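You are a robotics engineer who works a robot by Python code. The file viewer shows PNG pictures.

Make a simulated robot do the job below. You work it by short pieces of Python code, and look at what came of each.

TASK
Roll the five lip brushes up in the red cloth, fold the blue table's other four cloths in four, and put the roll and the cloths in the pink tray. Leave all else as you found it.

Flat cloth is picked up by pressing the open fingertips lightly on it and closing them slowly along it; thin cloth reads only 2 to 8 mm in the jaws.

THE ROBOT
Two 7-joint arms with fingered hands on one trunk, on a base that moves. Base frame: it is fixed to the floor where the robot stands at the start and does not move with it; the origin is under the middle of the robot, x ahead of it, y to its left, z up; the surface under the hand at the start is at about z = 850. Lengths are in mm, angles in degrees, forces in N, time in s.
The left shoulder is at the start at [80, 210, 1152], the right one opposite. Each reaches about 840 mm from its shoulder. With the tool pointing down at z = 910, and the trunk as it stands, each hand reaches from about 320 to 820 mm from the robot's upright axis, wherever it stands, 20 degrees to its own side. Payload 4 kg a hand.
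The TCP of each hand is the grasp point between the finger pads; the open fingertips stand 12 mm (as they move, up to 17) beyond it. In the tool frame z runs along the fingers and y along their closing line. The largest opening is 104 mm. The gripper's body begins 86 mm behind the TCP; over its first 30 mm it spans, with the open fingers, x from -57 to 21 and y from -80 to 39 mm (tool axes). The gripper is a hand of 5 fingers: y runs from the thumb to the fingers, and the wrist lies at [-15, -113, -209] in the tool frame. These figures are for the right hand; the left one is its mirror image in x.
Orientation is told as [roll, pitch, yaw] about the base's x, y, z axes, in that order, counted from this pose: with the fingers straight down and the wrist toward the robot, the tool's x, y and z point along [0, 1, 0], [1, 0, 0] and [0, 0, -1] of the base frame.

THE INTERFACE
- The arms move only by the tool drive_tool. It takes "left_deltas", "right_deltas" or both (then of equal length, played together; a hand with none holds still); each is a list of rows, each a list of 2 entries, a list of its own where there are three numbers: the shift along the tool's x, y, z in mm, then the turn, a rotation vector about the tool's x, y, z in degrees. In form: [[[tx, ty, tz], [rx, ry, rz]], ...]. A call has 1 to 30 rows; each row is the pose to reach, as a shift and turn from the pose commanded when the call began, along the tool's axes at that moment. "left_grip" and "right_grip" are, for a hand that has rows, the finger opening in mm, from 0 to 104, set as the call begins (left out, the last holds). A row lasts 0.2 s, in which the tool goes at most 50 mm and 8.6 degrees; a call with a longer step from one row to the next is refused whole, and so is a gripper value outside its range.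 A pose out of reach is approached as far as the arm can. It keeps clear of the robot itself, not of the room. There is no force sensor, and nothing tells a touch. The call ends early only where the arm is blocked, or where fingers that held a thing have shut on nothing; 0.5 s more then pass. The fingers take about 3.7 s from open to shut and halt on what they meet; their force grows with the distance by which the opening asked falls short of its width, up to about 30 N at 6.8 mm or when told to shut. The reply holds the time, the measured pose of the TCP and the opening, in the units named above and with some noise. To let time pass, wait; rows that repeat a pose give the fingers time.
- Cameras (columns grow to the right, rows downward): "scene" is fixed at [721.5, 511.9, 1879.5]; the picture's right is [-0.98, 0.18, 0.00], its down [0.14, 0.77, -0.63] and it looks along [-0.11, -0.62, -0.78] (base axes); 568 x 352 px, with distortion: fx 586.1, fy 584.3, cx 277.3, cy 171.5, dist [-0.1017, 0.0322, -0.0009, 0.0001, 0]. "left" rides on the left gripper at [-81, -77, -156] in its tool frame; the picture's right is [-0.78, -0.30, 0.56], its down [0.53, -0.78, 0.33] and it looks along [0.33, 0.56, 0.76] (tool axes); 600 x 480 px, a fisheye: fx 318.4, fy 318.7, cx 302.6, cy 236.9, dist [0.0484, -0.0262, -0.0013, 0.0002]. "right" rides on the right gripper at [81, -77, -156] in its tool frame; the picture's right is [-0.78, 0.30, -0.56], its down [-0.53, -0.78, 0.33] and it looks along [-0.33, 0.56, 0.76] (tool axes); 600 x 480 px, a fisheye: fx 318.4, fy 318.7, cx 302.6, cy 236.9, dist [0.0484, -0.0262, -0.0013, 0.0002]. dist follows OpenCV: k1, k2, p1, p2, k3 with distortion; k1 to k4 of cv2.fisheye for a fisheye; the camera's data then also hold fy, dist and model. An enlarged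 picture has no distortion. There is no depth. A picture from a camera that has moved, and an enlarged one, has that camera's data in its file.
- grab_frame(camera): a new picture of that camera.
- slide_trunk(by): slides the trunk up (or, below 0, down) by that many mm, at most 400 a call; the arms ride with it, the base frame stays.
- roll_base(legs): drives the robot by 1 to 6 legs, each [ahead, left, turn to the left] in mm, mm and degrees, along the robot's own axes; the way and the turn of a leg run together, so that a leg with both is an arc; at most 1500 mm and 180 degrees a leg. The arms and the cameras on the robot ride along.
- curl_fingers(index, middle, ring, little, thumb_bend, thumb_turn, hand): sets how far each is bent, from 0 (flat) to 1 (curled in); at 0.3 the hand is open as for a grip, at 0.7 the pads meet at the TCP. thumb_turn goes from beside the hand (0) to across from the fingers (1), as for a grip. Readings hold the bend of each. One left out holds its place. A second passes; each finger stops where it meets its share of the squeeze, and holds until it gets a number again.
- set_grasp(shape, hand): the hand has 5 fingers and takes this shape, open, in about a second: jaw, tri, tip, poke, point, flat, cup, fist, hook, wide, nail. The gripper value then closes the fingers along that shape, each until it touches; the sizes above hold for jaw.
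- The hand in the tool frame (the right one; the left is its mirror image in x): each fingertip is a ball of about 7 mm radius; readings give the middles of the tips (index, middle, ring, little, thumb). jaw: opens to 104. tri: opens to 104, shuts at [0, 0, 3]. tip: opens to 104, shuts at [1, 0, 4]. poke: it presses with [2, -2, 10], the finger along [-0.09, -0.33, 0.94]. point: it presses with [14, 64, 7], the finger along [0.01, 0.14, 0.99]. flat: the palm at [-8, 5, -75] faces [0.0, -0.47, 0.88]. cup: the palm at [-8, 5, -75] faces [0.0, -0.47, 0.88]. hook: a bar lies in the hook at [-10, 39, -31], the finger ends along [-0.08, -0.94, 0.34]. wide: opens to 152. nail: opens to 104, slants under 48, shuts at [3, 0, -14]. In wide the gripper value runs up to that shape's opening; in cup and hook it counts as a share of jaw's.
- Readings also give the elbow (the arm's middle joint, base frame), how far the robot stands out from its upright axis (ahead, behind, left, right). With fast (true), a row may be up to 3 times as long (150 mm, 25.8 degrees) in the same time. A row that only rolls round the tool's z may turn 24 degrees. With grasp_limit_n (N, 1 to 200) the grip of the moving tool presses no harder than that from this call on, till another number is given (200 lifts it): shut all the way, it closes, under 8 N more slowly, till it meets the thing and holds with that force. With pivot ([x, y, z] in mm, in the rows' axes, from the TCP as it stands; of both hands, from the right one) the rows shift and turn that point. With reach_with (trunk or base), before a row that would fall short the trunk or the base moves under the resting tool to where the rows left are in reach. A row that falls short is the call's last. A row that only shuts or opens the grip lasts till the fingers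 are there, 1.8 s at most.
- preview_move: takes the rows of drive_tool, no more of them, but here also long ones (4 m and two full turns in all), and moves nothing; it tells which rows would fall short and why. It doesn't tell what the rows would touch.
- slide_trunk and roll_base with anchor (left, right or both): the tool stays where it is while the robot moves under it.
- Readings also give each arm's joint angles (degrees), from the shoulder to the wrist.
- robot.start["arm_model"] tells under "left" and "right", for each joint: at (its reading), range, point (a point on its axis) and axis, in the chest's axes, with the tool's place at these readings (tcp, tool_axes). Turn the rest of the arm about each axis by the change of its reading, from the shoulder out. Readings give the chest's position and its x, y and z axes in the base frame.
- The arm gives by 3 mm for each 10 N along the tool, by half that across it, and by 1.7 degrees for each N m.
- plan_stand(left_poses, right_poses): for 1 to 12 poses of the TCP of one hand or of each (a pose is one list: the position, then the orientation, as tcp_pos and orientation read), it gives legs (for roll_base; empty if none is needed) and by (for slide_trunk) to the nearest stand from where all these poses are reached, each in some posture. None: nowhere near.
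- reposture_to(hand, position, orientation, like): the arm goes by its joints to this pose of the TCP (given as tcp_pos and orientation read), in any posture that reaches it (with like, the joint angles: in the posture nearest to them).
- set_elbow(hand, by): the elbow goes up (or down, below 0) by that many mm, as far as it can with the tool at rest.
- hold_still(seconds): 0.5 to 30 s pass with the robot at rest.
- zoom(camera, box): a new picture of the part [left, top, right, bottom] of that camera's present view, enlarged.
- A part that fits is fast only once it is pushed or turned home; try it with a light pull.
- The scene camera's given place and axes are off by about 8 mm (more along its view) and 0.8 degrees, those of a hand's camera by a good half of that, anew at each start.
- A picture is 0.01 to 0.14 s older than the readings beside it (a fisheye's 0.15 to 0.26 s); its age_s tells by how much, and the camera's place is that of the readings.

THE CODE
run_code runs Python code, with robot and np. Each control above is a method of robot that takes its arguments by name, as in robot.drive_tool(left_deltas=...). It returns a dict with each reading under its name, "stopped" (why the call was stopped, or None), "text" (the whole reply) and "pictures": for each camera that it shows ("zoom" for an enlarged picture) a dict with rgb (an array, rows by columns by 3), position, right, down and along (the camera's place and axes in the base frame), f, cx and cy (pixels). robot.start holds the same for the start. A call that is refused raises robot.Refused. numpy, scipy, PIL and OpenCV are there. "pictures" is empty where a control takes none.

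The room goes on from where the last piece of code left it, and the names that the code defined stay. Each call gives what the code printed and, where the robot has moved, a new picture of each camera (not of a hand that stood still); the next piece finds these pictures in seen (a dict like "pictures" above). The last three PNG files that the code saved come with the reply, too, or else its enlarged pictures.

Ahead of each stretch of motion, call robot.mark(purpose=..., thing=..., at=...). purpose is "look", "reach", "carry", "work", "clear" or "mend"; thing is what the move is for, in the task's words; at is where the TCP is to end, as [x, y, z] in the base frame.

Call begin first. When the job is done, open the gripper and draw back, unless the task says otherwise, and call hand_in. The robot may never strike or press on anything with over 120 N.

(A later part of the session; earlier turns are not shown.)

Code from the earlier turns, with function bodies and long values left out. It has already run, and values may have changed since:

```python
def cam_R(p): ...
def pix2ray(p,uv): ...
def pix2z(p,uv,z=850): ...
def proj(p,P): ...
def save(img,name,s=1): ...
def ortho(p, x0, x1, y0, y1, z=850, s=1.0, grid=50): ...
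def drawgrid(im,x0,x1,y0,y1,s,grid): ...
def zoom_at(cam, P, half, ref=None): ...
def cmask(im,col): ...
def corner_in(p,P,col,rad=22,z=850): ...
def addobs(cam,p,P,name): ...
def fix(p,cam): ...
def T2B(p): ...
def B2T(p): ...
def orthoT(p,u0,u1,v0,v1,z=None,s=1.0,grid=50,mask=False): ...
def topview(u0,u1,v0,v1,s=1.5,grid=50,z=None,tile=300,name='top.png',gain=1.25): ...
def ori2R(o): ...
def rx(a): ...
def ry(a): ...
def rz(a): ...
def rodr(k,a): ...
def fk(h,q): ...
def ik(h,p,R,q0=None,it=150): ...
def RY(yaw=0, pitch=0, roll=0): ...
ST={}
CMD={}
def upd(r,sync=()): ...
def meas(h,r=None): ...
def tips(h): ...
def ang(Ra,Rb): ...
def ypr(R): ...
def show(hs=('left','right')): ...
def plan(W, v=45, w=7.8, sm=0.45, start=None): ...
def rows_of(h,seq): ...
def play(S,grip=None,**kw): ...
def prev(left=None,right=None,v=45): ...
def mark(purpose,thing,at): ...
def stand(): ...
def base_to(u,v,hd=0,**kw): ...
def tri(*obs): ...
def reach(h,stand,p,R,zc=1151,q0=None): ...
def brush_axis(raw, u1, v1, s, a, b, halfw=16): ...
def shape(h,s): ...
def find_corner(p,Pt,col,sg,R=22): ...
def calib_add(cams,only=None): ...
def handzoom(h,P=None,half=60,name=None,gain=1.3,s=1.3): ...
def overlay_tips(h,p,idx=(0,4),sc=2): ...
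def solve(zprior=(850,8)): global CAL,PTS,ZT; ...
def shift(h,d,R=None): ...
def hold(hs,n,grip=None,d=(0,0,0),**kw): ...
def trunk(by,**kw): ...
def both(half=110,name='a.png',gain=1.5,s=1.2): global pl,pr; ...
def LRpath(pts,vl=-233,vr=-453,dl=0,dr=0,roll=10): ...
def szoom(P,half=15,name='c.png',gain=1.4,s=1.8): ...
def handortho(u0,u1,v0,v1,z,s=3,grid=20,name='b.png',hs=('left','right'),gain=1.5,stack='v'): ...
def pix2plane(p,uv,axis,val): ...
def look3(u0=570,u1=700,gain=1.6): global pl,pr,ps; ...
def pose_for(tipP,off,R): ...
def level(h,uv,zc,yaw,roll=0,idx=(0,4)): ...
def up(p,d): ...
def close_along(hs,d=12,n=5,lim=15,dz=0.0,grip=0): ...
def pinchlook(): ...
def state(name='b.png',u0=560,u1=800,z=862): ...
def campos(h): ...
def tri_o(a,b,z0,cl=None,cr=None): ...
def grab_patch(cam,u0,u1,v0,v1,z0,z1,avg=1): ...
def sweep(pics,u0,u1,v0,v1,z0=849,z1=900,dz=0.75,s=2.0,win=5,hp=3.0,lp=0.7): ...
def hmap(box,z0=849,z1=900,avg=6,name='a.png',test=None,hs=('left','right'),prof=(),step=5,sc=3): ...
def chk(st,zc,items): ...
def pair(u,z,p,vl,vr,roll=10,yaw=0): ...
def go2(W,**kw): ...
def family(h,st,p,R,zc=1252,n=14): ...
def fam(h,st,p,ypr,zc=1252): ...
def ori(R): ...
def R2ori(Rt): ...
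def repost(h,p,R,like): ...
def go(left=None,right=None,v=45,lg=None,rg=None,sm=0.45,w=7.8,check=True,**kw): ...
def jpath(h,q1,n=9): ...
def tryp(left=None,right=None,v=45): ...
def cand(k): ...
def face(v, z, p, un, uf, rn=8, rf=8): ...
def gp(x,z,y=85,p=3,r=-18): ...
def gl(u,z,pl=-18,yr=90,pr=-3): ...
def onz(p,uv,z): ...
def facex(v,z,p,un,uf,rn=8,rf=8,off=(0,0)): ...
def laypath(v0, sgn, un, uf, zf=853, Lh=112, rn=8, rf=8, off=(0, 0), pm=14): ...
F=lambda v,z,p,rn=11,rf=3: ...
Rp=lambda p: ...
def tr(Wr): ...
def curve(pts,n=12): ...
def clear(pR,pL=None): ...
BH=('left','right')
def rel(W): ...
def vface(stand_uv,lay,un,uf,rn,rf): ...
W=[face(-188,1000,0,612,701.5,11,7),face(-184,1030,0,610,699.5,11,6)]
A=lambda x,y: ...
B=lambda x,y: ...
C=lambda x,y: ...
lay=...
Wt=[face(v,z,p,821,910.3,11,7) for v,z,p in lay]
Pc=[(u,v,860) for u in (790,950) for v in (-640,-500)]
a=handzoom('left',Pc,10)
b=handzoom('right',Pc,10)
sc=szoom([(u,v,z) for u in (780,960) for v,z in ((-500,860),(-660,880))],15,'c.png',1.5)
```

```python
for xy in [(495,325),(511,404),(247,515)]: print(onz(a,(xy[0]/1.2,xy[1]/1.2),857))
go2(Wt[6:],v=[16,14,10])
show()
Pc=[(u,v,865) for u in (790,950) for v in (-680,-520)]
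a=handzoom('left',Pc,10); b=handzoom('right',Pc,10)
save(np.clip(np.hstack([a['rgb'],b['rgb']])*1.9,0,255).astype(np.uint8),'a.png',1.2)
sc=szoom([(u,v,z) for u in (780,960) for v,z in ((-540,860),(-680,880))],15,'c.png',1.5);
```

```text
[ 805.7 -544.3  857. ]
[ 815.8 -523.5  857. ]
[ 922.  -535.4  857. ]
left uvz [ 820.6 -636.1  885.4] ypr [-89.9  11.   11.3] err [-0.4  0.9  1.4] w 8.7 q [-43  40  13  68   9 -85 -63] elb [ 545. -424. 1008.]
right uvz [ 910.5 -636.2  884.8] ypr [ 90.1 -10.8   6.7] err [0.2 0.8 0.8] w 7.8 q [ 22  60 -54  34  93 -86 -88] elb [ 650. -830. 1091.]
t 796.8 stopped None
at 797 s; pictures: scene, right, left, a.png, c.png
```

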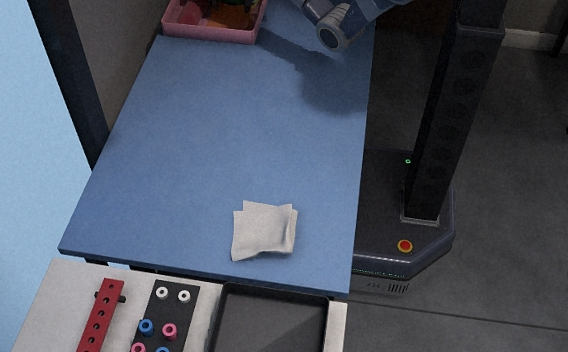

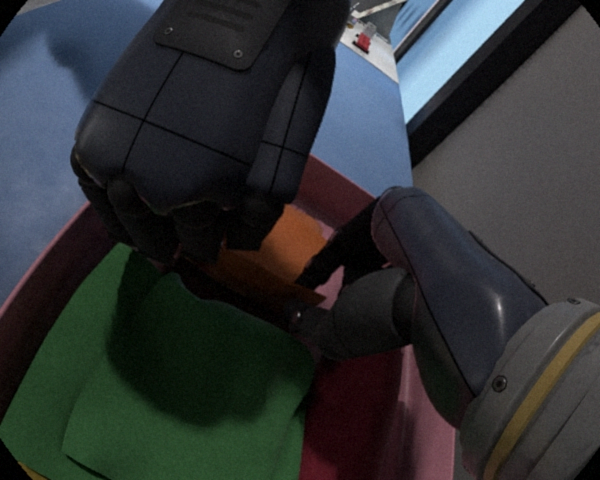

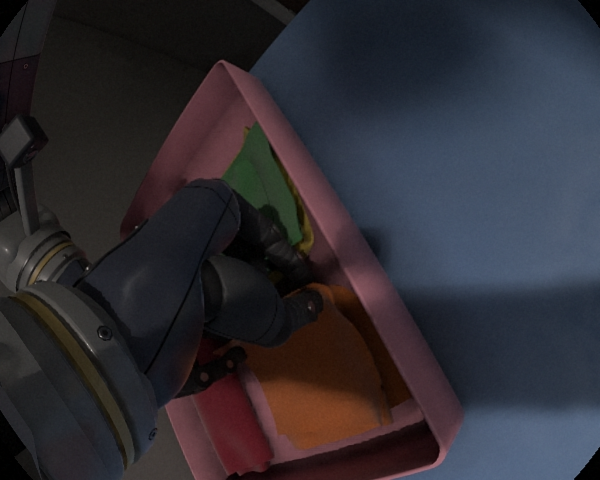

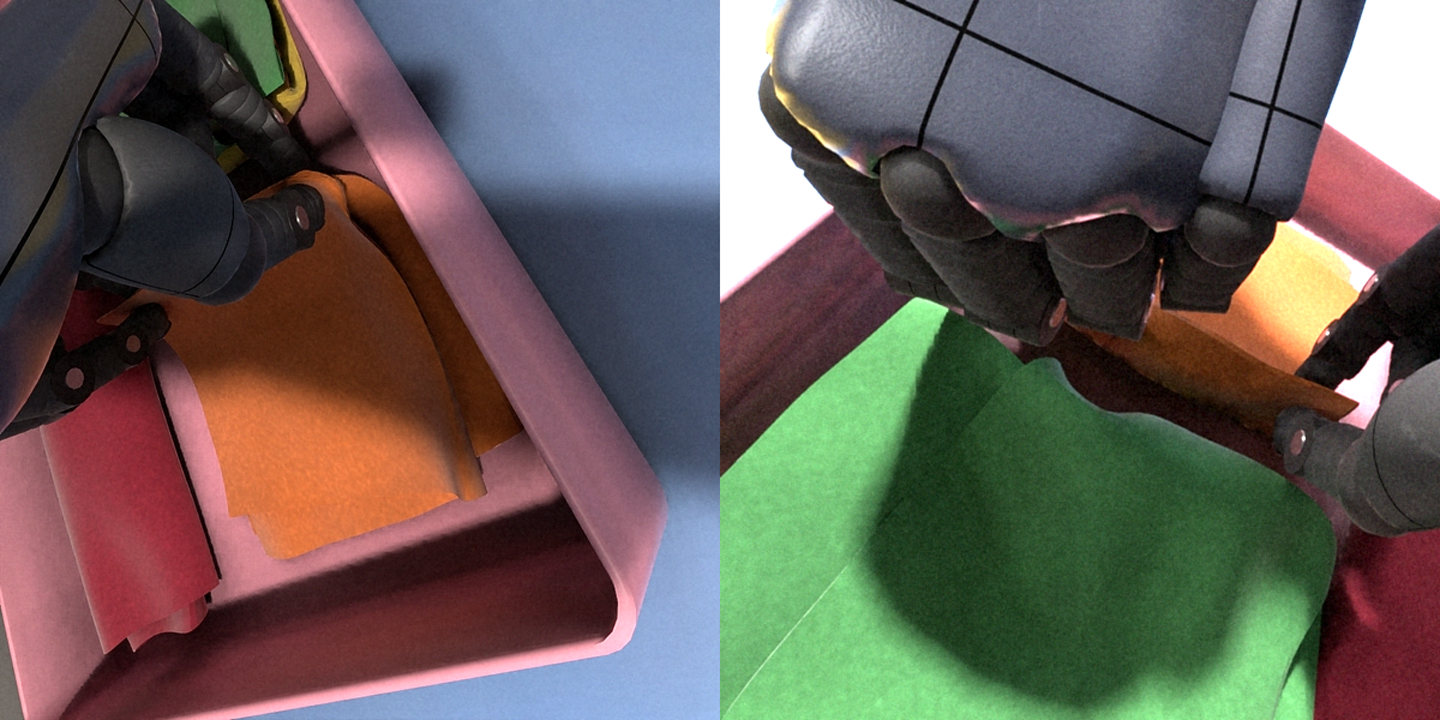

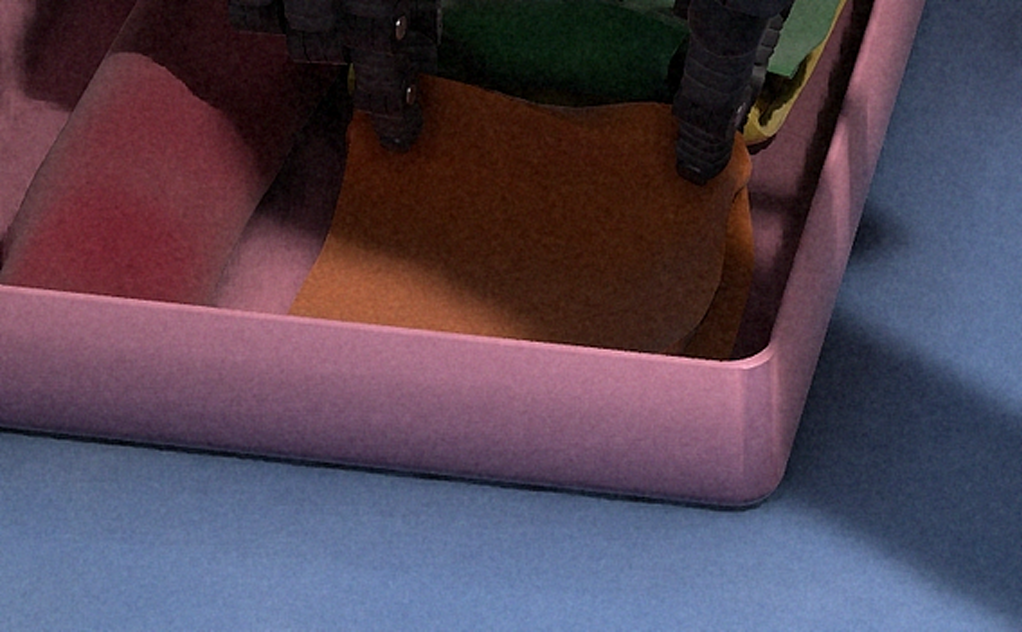

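```python
mark('clear','orange cloth',(821,-630,950))
go2([face(-637,888,-10,821,910.3,11,7)],v=2.2,lg=26,rg=26,grasp_limit_n=200)
go2([face(-638,910,-6,821,911,11,7),face(-615,952,2,820,914,10,7)],v=[16,35])
show()
handortho(760,1000,-720,-480,860,s=2.8,grid=20,name='b.png',gain=1.8,stack='h')
sc=szoom([(u,v,z) for u in (780,960) for v,z in ((-540,860),(-680,880))],15,'c.png',1.6);
```

```text
left uvz [ 819.8 -614.2  953.3] ypr [-89.9  -1.9  10.2] err [-0.2  0.8  1.3] w 24.9 q [-39  39  18  81  20 -93 -66] elb [ 548. -415. 1004.]
right uvz [ 913.9 -614.   953.2] ypr [90.   2.   6.9] err [-0.1  1.   1.2] w 25.8 q [ 20  68 -59  46  88 -88 -68] elb [ 673. -830. 1129.]
t 799.3 stopped None
at 799 s; pictures: scene, right, left, b.png, c.png
```

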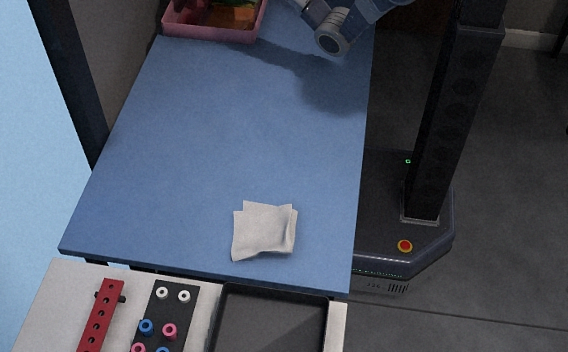

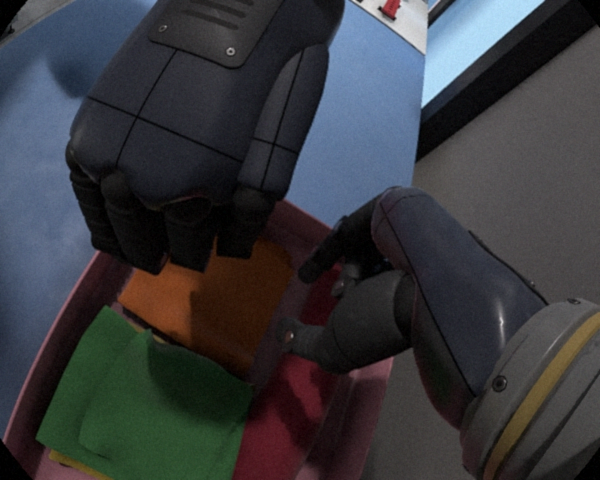

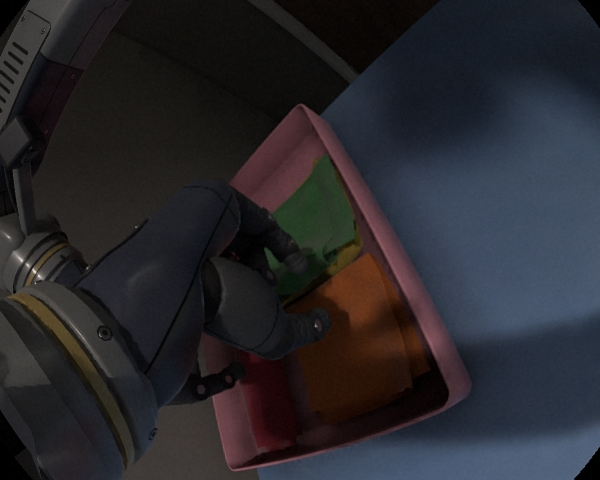

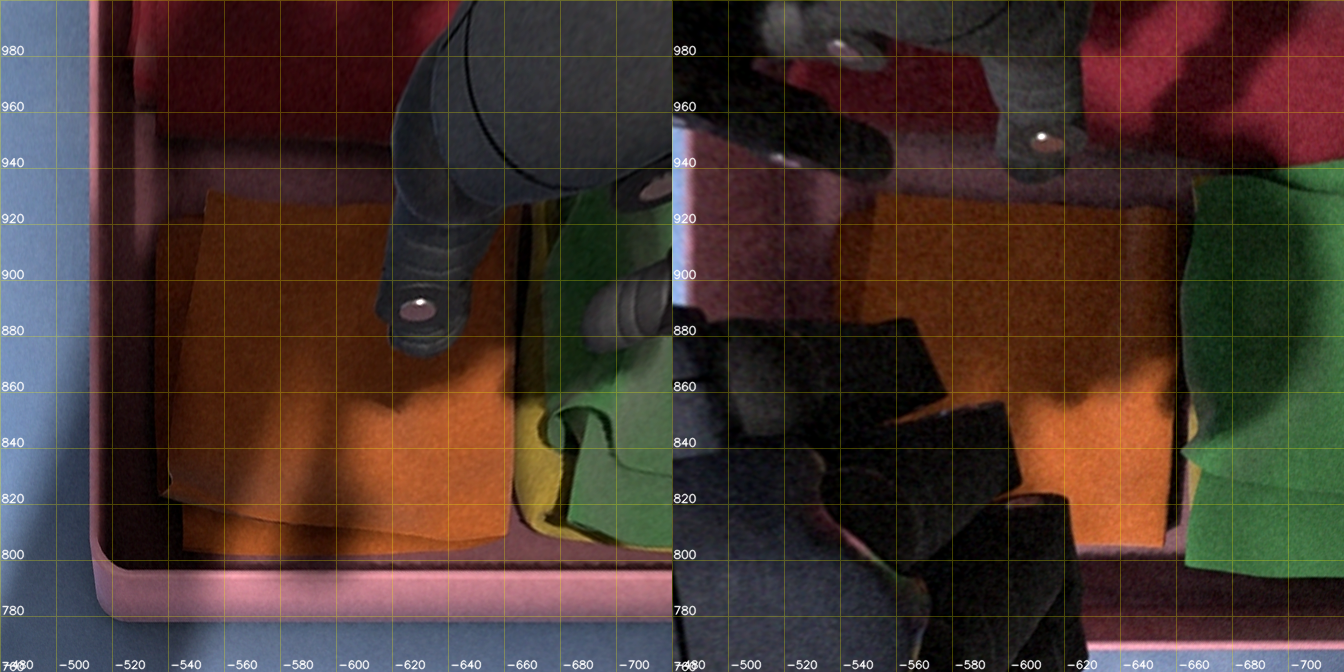

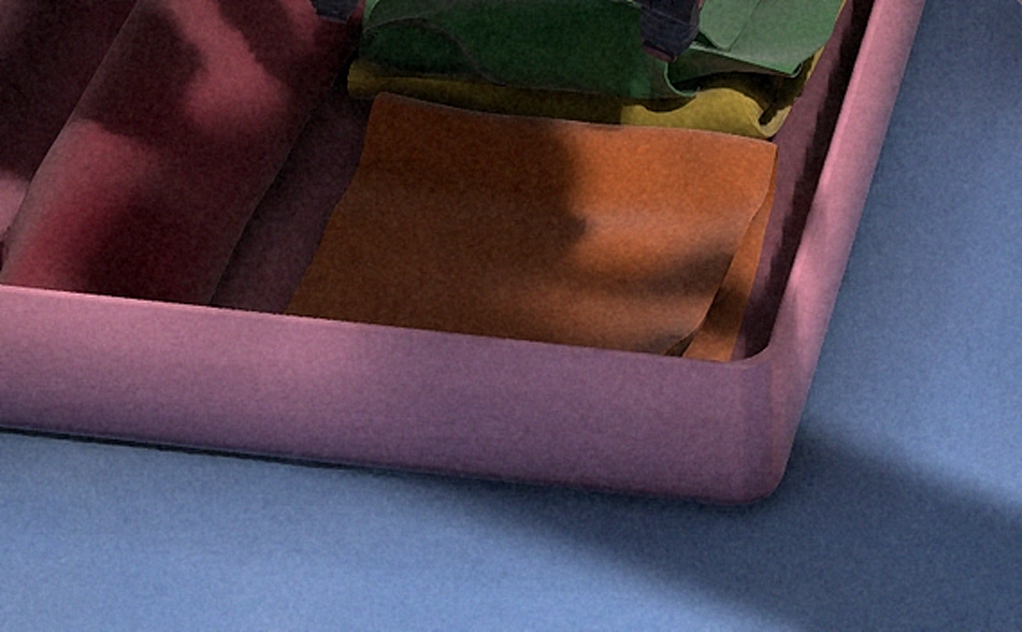

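```python
topview(550,750,-40,190,s=4.5,grid=20,z=856,name='top.png',gain=1.0)
sc=szoom([(570,-20,855),(730,-20,855),(570,170,855),(730,170,855)],8,'c.png',1.0,s=1.9);
```

```text
at 799 s; pictures: top.png, c.png
```

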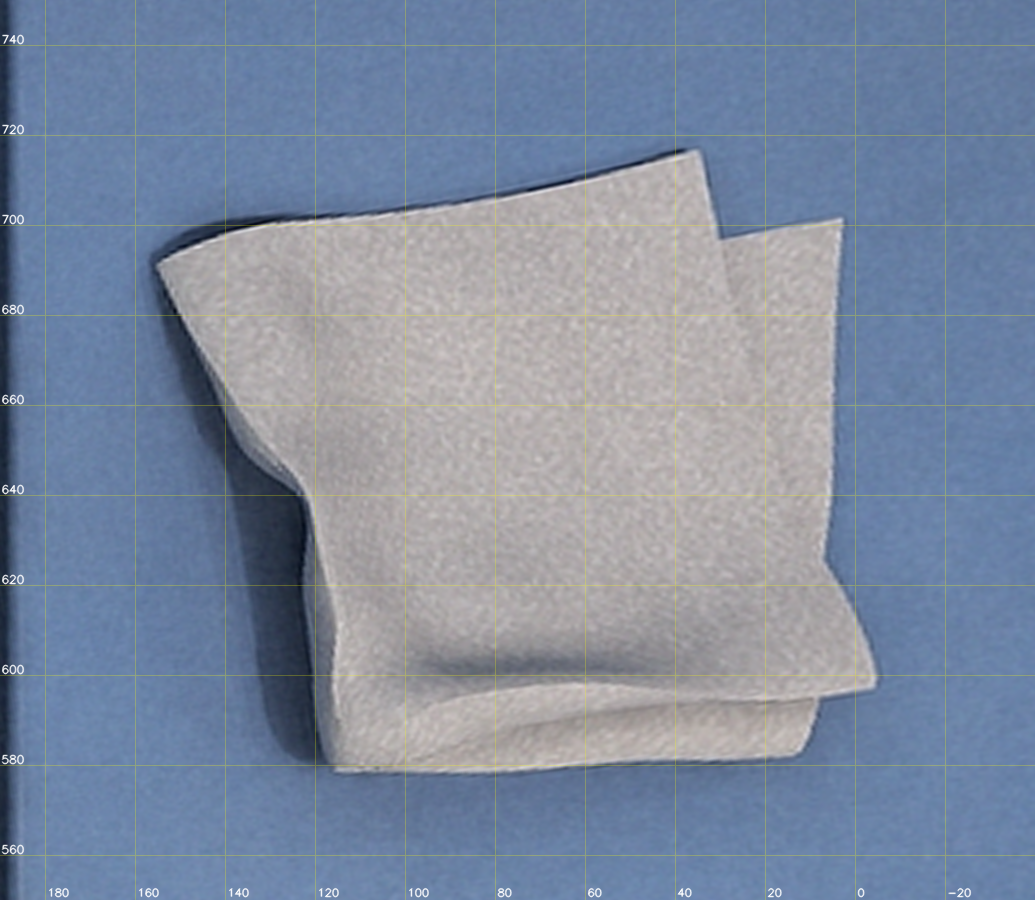

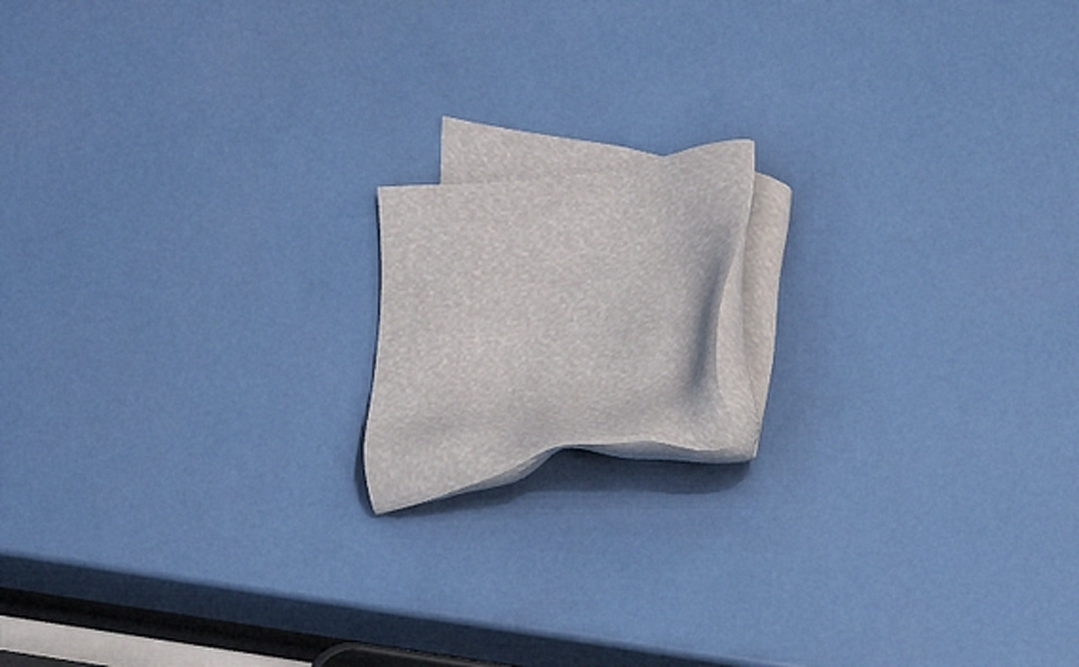

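```python
print(B2T([0,0,0]))
mark('reach','white cloth',(709,30,862))
base_to(122,135)
for h in BH: CMD[h]=meas(h)
show()
handortho(550,750,-40,190,856,s=3,grid=20,name='b.png',gain=1.0,stack='h')
Pc=[(u,v,856) for u in (570,730) for v in (-20,170)]
a=handzoom('left',Pc,5); b=handzoom('right',Pc,5)
save(np.clip(np.hstack([a['rgb'],b['rgb']])*1.1,0,255).astype(np.uint8),'a.png',1.2)
```

```text
[0. 0. 0.]
stand (np.float64(121.6), np.float64(141.7), 0.3) None
left uvz [602.5  38.3 952.5] ypr [-90.   -1.8  10.2] err [0. 0. 0.] w 24.9 q [-40  38  18  81  20 -93 -66] elb [ 330.  238. 1004.]
right uvz [696.7  38.5 952.7] ypr [90.   1.9  6.9] err [0. 0. 0.] w 25.8 q [ 20  68 -59  46  88 -88 -68] elb [ 456. -176. 1129.]
t 803.2 stopped None
at 803 s; pictures: scene, right, left, b.png, a.png
```

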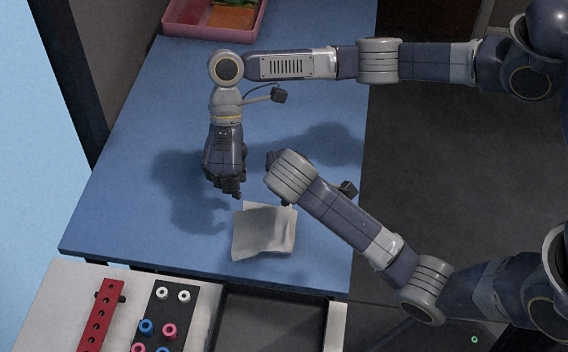

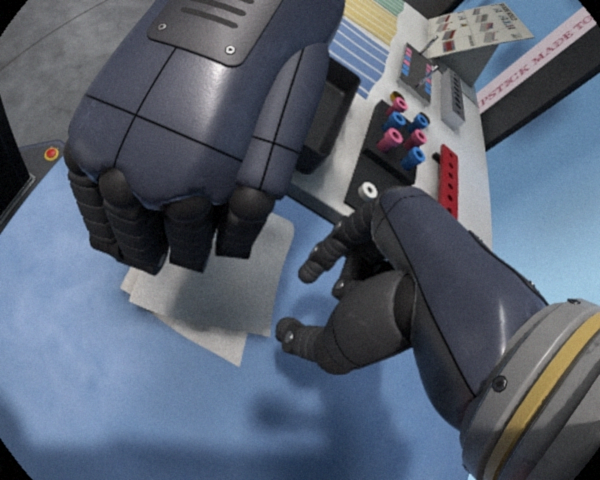

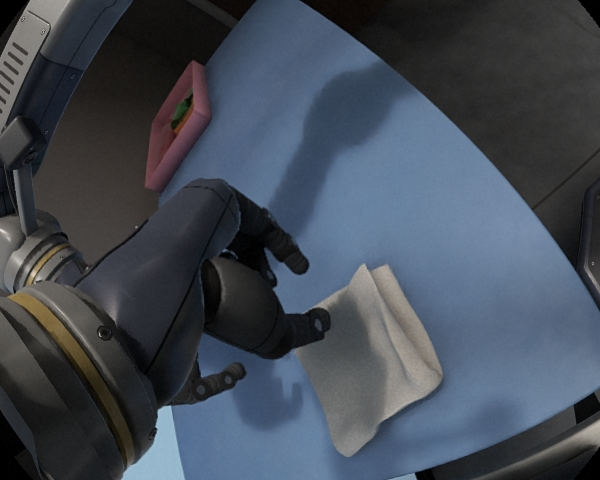

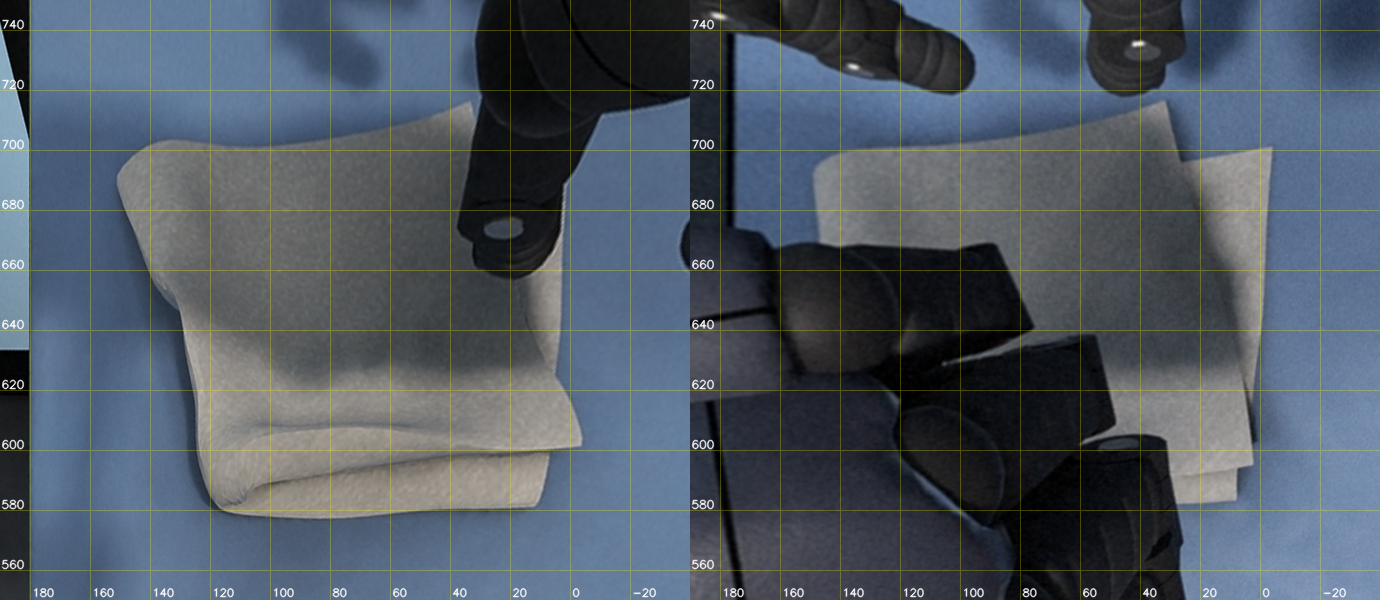

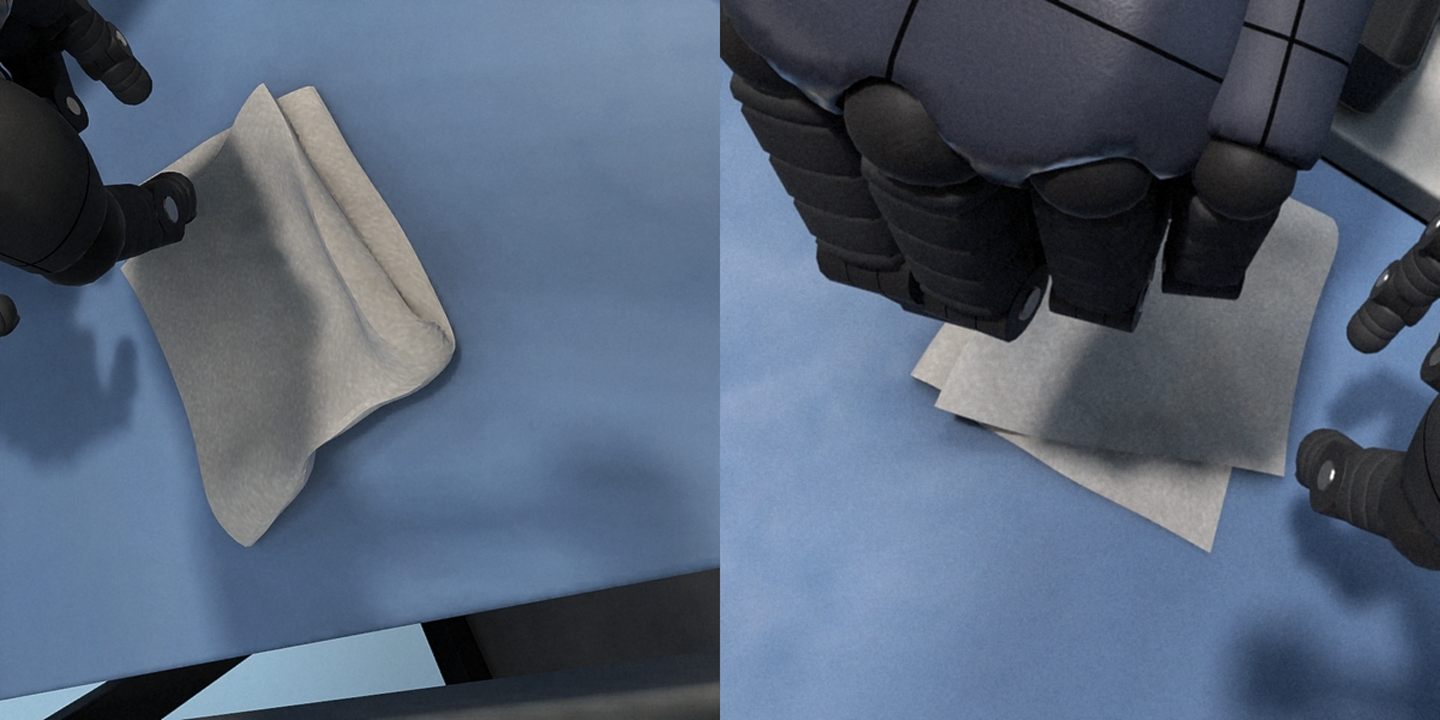

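```python
C=lambda x,y:(sc,(x/1.9,y/1.9))
A=lambda x,y:(a,(x/1.2,y/1.2)); B=lambda x,y:(b,((x-720)/1.2,y/1.2))
print('top far',tri(A(122,268),B(1284,476),C(378,187)))
print('inner',tri(B(1211,551),C(443,117)))
print('crest far',tri(A(247,546),C(375,513)))
print('kink',tri(A(312,455),C(563,447)))
print('closed crest',tri(A(447,352),C(755,457)))
print('top closed',tri(A(264,84),B(935,405),C(752,141)))
print('bot closed',tri(A(312,87),B(912,375),C(791,188)))
z2=handzoom('right',[(690,-10,856),(720,60,856),(640,0,856)],8,name='b.png',gain=1.5,s=1.5)
z1=handzoom('left',[(580,120,856),(700,160,856),(640,100,876)],12,name='a.png',gain=1.6,s=1.5)
```

```text
top far (array([717.6,  32.7, 852.7]), [0.2, 0.5, 0.6])
inner (array([703.2,  -2.3, 847.7]), [0.6, 0.6])
crest far (array([692.7, 152.2, 852.1]), [1.1, 1.1])
kink (array([636.7, 131.8, 873. ]), [0.8, 0.8])
closed crest (array([579.6, 119. , 863. ]), [1.9, 1.9])
top closed (array([597. ,   1.9, 864.2]), [0.5, 0.5, 0.2])
bot closed (array([583.2,   9.3, 850.6]), [0.7, 0.3, 0.7])
at 803 s; pictures: b.png, a.png
```

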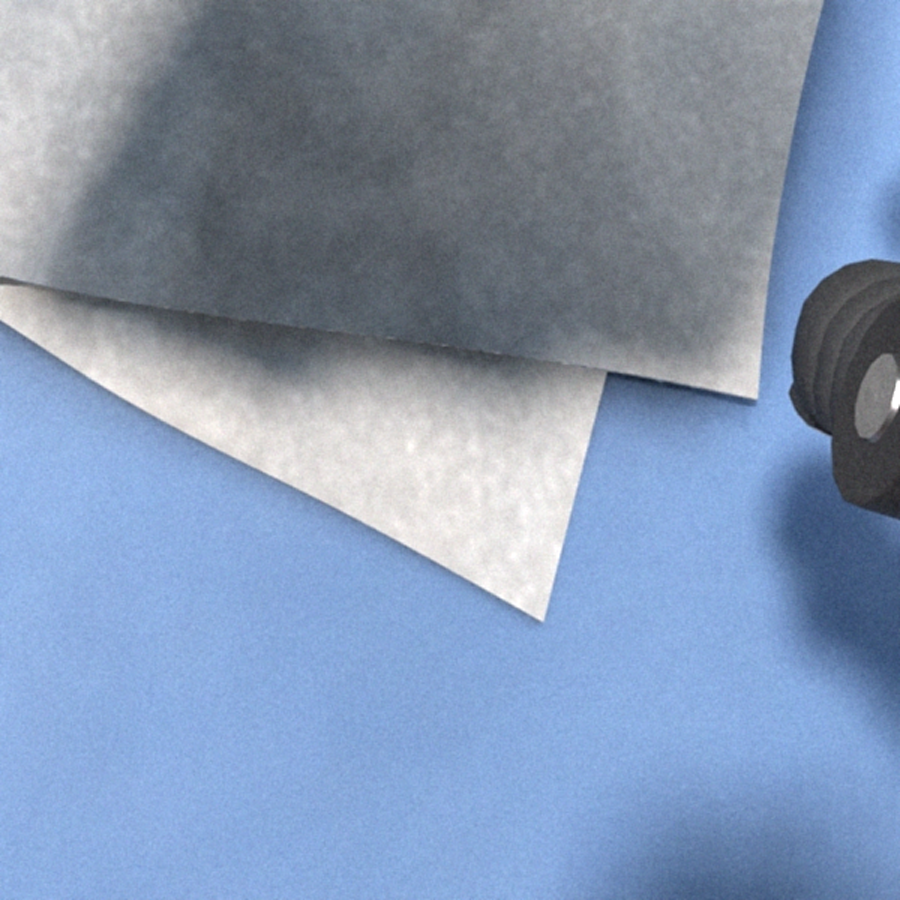

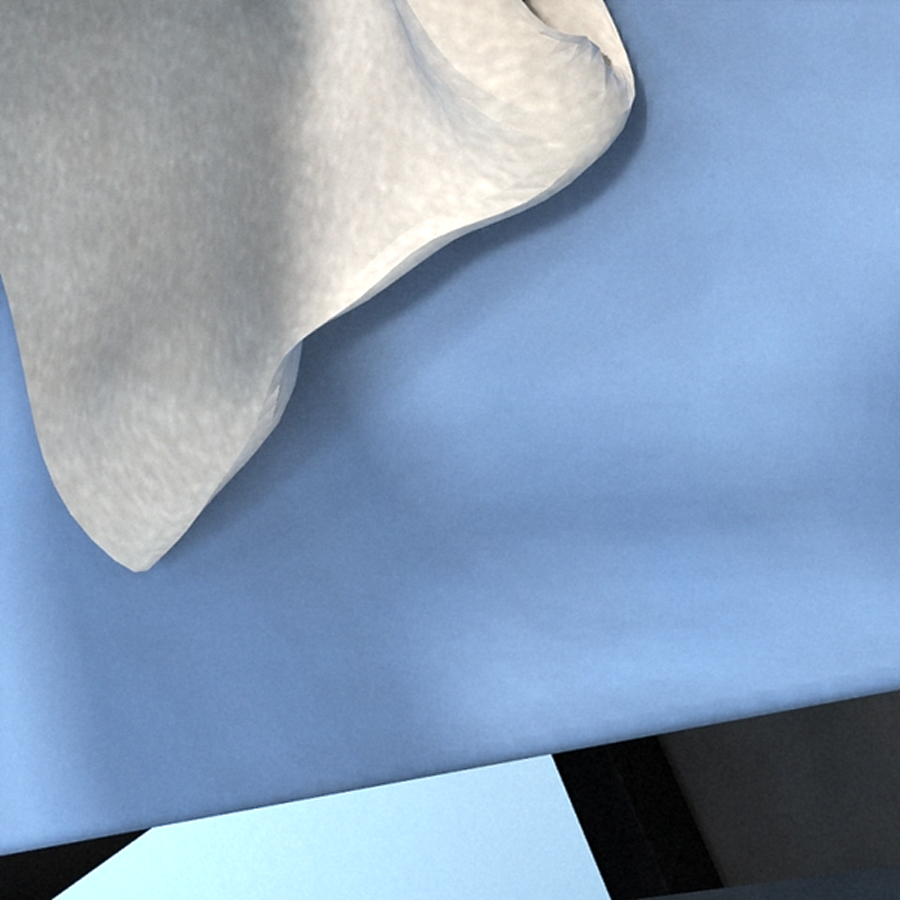

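```python
Rd=RY(90,12,8); ti=np.array(ST['right_fingertips'][0],float); print(ti)
P0=np.array([709.5,44,857.3])-Rd@ti; P1=np.array([706,28,857.3])-Rd@ti; P2=np.array([700,16,857.8])-Rd@ti
print(P0, P0+Rd@np.array(ST['right_fingertips'][4]))
Lh=((597,100,925),RY(-86,-2,9))
WL=[((600,70,940),RY(-88,-2,10)),((598,95,928),RY(-86,-2,9)),Lh]; WR=[(P0+[0,0,30],Rd),(P0+[0,0,7],Rd),(P0,Rd)]
print(clear(WR[-1],Lh),tryp(WL,WR))
mark('work','white cloth',P2)
go(WL,WR,v=[38,16,4])
go(right=[(P1,Rd),(P2,Rd)],v=7)
show()
topview(550,750,-40,190,s=4,grid=20,z=856,name='top.png',gain=1.0)
Pc=[(u,v,856) for u in (570,730) for v in (-20,170)]
a=handzoom('left',Pc,5); b=handzoom('right',Pc,5)
save(np.clip(np.hstack([a['rgb'],b['rgb']])*1.2,0,255).astype(np.uint8),'a.png',1.2)
```

```text
[-0.2 20.2  3.6]
[709.80296955  24.98840352 865.01410453] [710.20710496   3.30939364 865.95069689]
{'cam': (112, 'knuck'), 'wrist': (220, 'knuck'), 'w2': (187, 'knuck'), 'body': (154, 'knuck'), 'knuck': (154, 'knuck')} (4, 'every row is in reach')
left uvz [596.5 100.6 925.4] ypr [-86.1  -2.1   8.9] err [-0.5  0.6  0.4] w 24.9 q [-35  31  21  87  23 -94 -68] elb [310. 268. 984.]
right uvz [700.3  -1.  867. ] ypr [90.  12.   7.7] err [-0.   2.1  1.5] w 25.8 q [ 17  65 -65  35  82 -83 -75] elb [ 456. -162. 1118.]
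t 807.0 stopped None
at 807 s; pictures: scene, right, left, top.png, a.png
```

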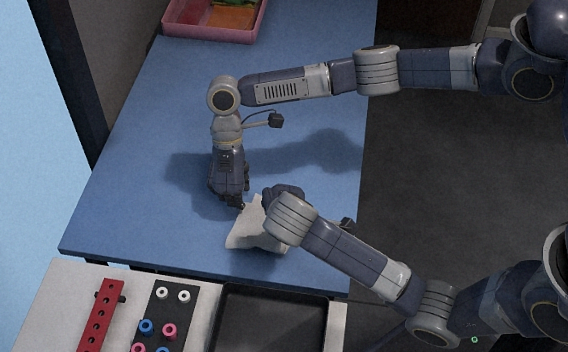

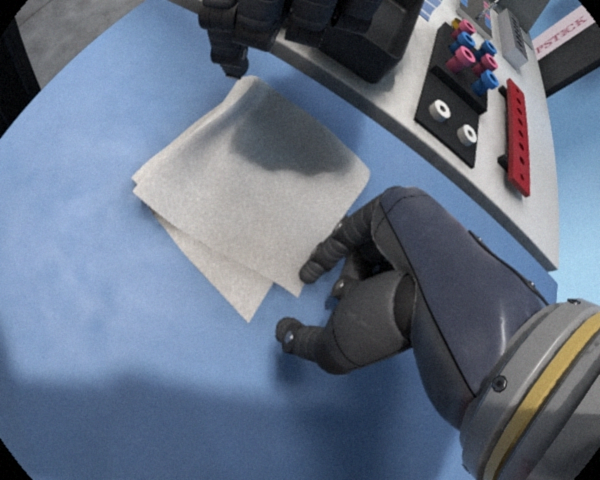

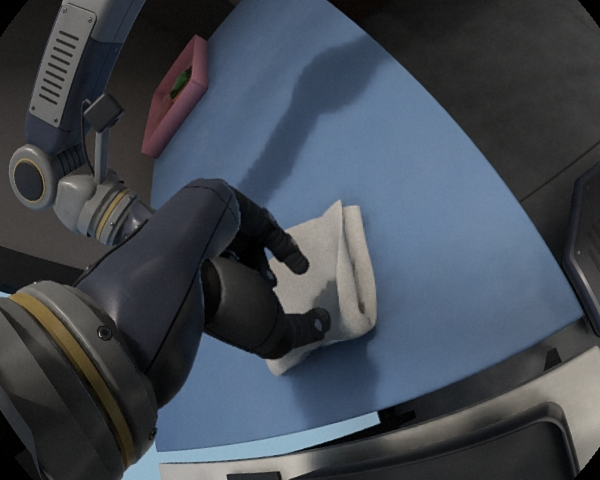

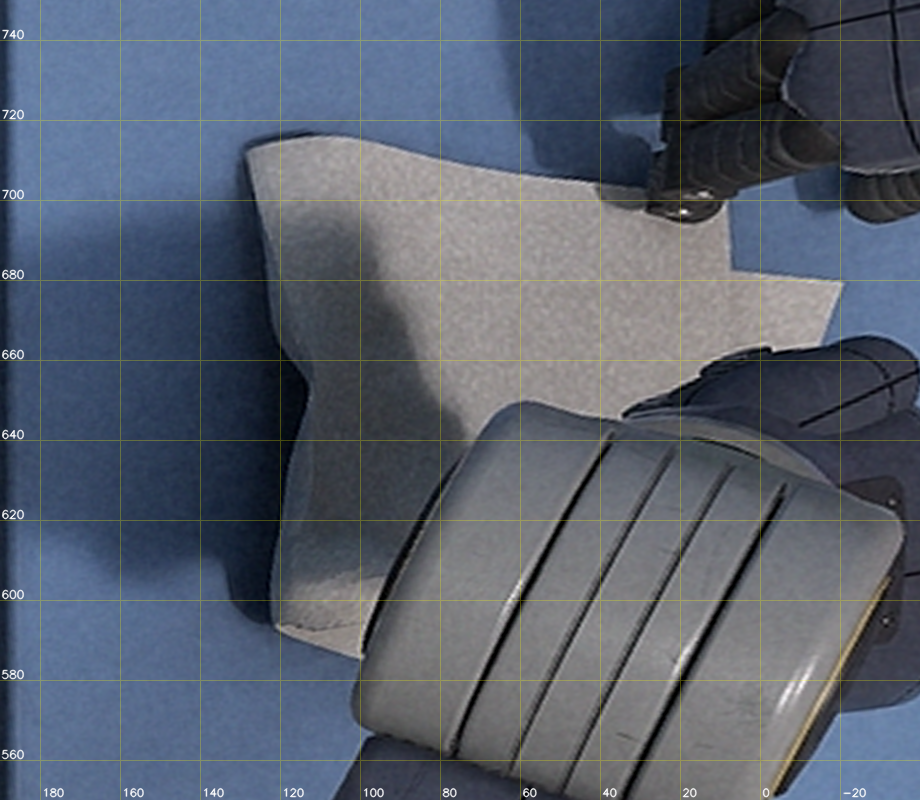

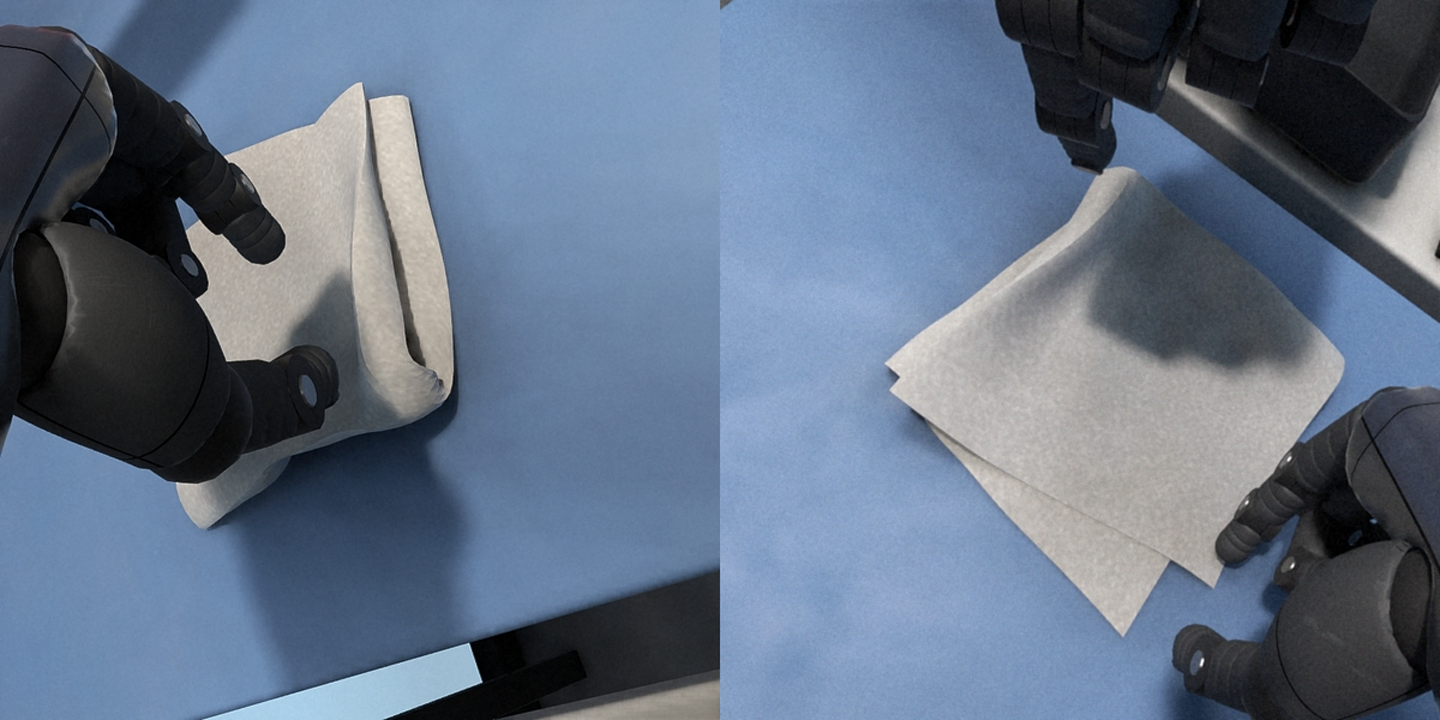

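```python
A=lambda x,y:(a,(x/1.2,y/1.2)); B=lambda x,y:(b,((x-720)/1.2,y/1.2))
print('top closed',tri(A(361,83),B(891,391)))
print('bot closed',tri(A(408,96),B(886,364)))
print('crest far',tri(A(204,528),B(1343,365)))
for xy in [(408,96),(420,160),(437,230),(452,300),(453,370)]: print('bottom edge',onz(*A(*xy),854))
for xy in [(368,100),(375,160),(392,240),(405,320),(415,365)]: print('top edge',onz(*A(*xy),862))
print('top far',onz(*B(1213,588),853),'exposed',onz(*B(1122,637),851),onz(*B(1168,561),851))
handortho(540,730,-40,160,856,s=3.4,grid=20,name='b.png',gain=1.1,stack='h')
```

```text
top closed (array([579. ,   7.1, 860.8]), [1.4, 1.4])
bot closed (array([568.9,  16.9, 849.8]), [1.0, 1.0])
crest far (array([719. , 124.7, 846. ]), [0.2, 0.2])
bottom edge [568.   20.7 854. ]
bottom edge [573.5  46.1 854. ]
bottom edge [577.7  72.3 854. ]
bottom edge [582.2  96.  854. ]
bottom edge [590.8 115.8 854. ]
top edge [579.5  17.4 862. ]
top edge [585.6  40.7 862. ]
top edge [590.5  70.9 862. ]
top edge [596.2  97.4 862. ]
top edge [598.3 111.7 862. ]
top far [701.6   1.1 853. ] exposed [679.3 -28.1 851. ] [682.4   2.5 851. ]
at 807 s; pictures: b.png
```

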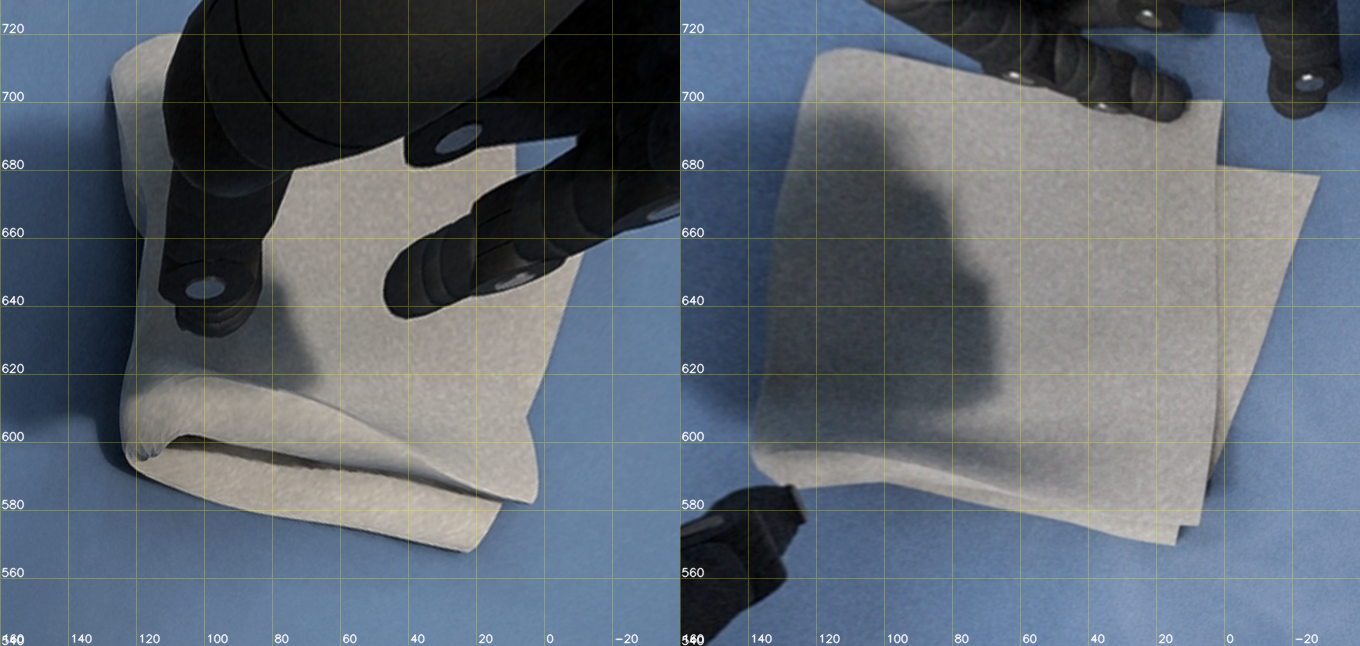

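```python
z2=handzoom('right',[(568,20,856),(630,-10,856)],10,name='b.png',gain=1.3,s=1.6)
z3=handzoom('right',[(660,-25,853),(705,10,853)],8,name='a.png',gain=1.3,s=1.6)
z1=handzoom('left',[(568,20,856),(620,0,860)],14,name='c.png',gain=1.5,s=1.6)
```

```text
at 807 s; pictures: b.png, a.png, c.png
```

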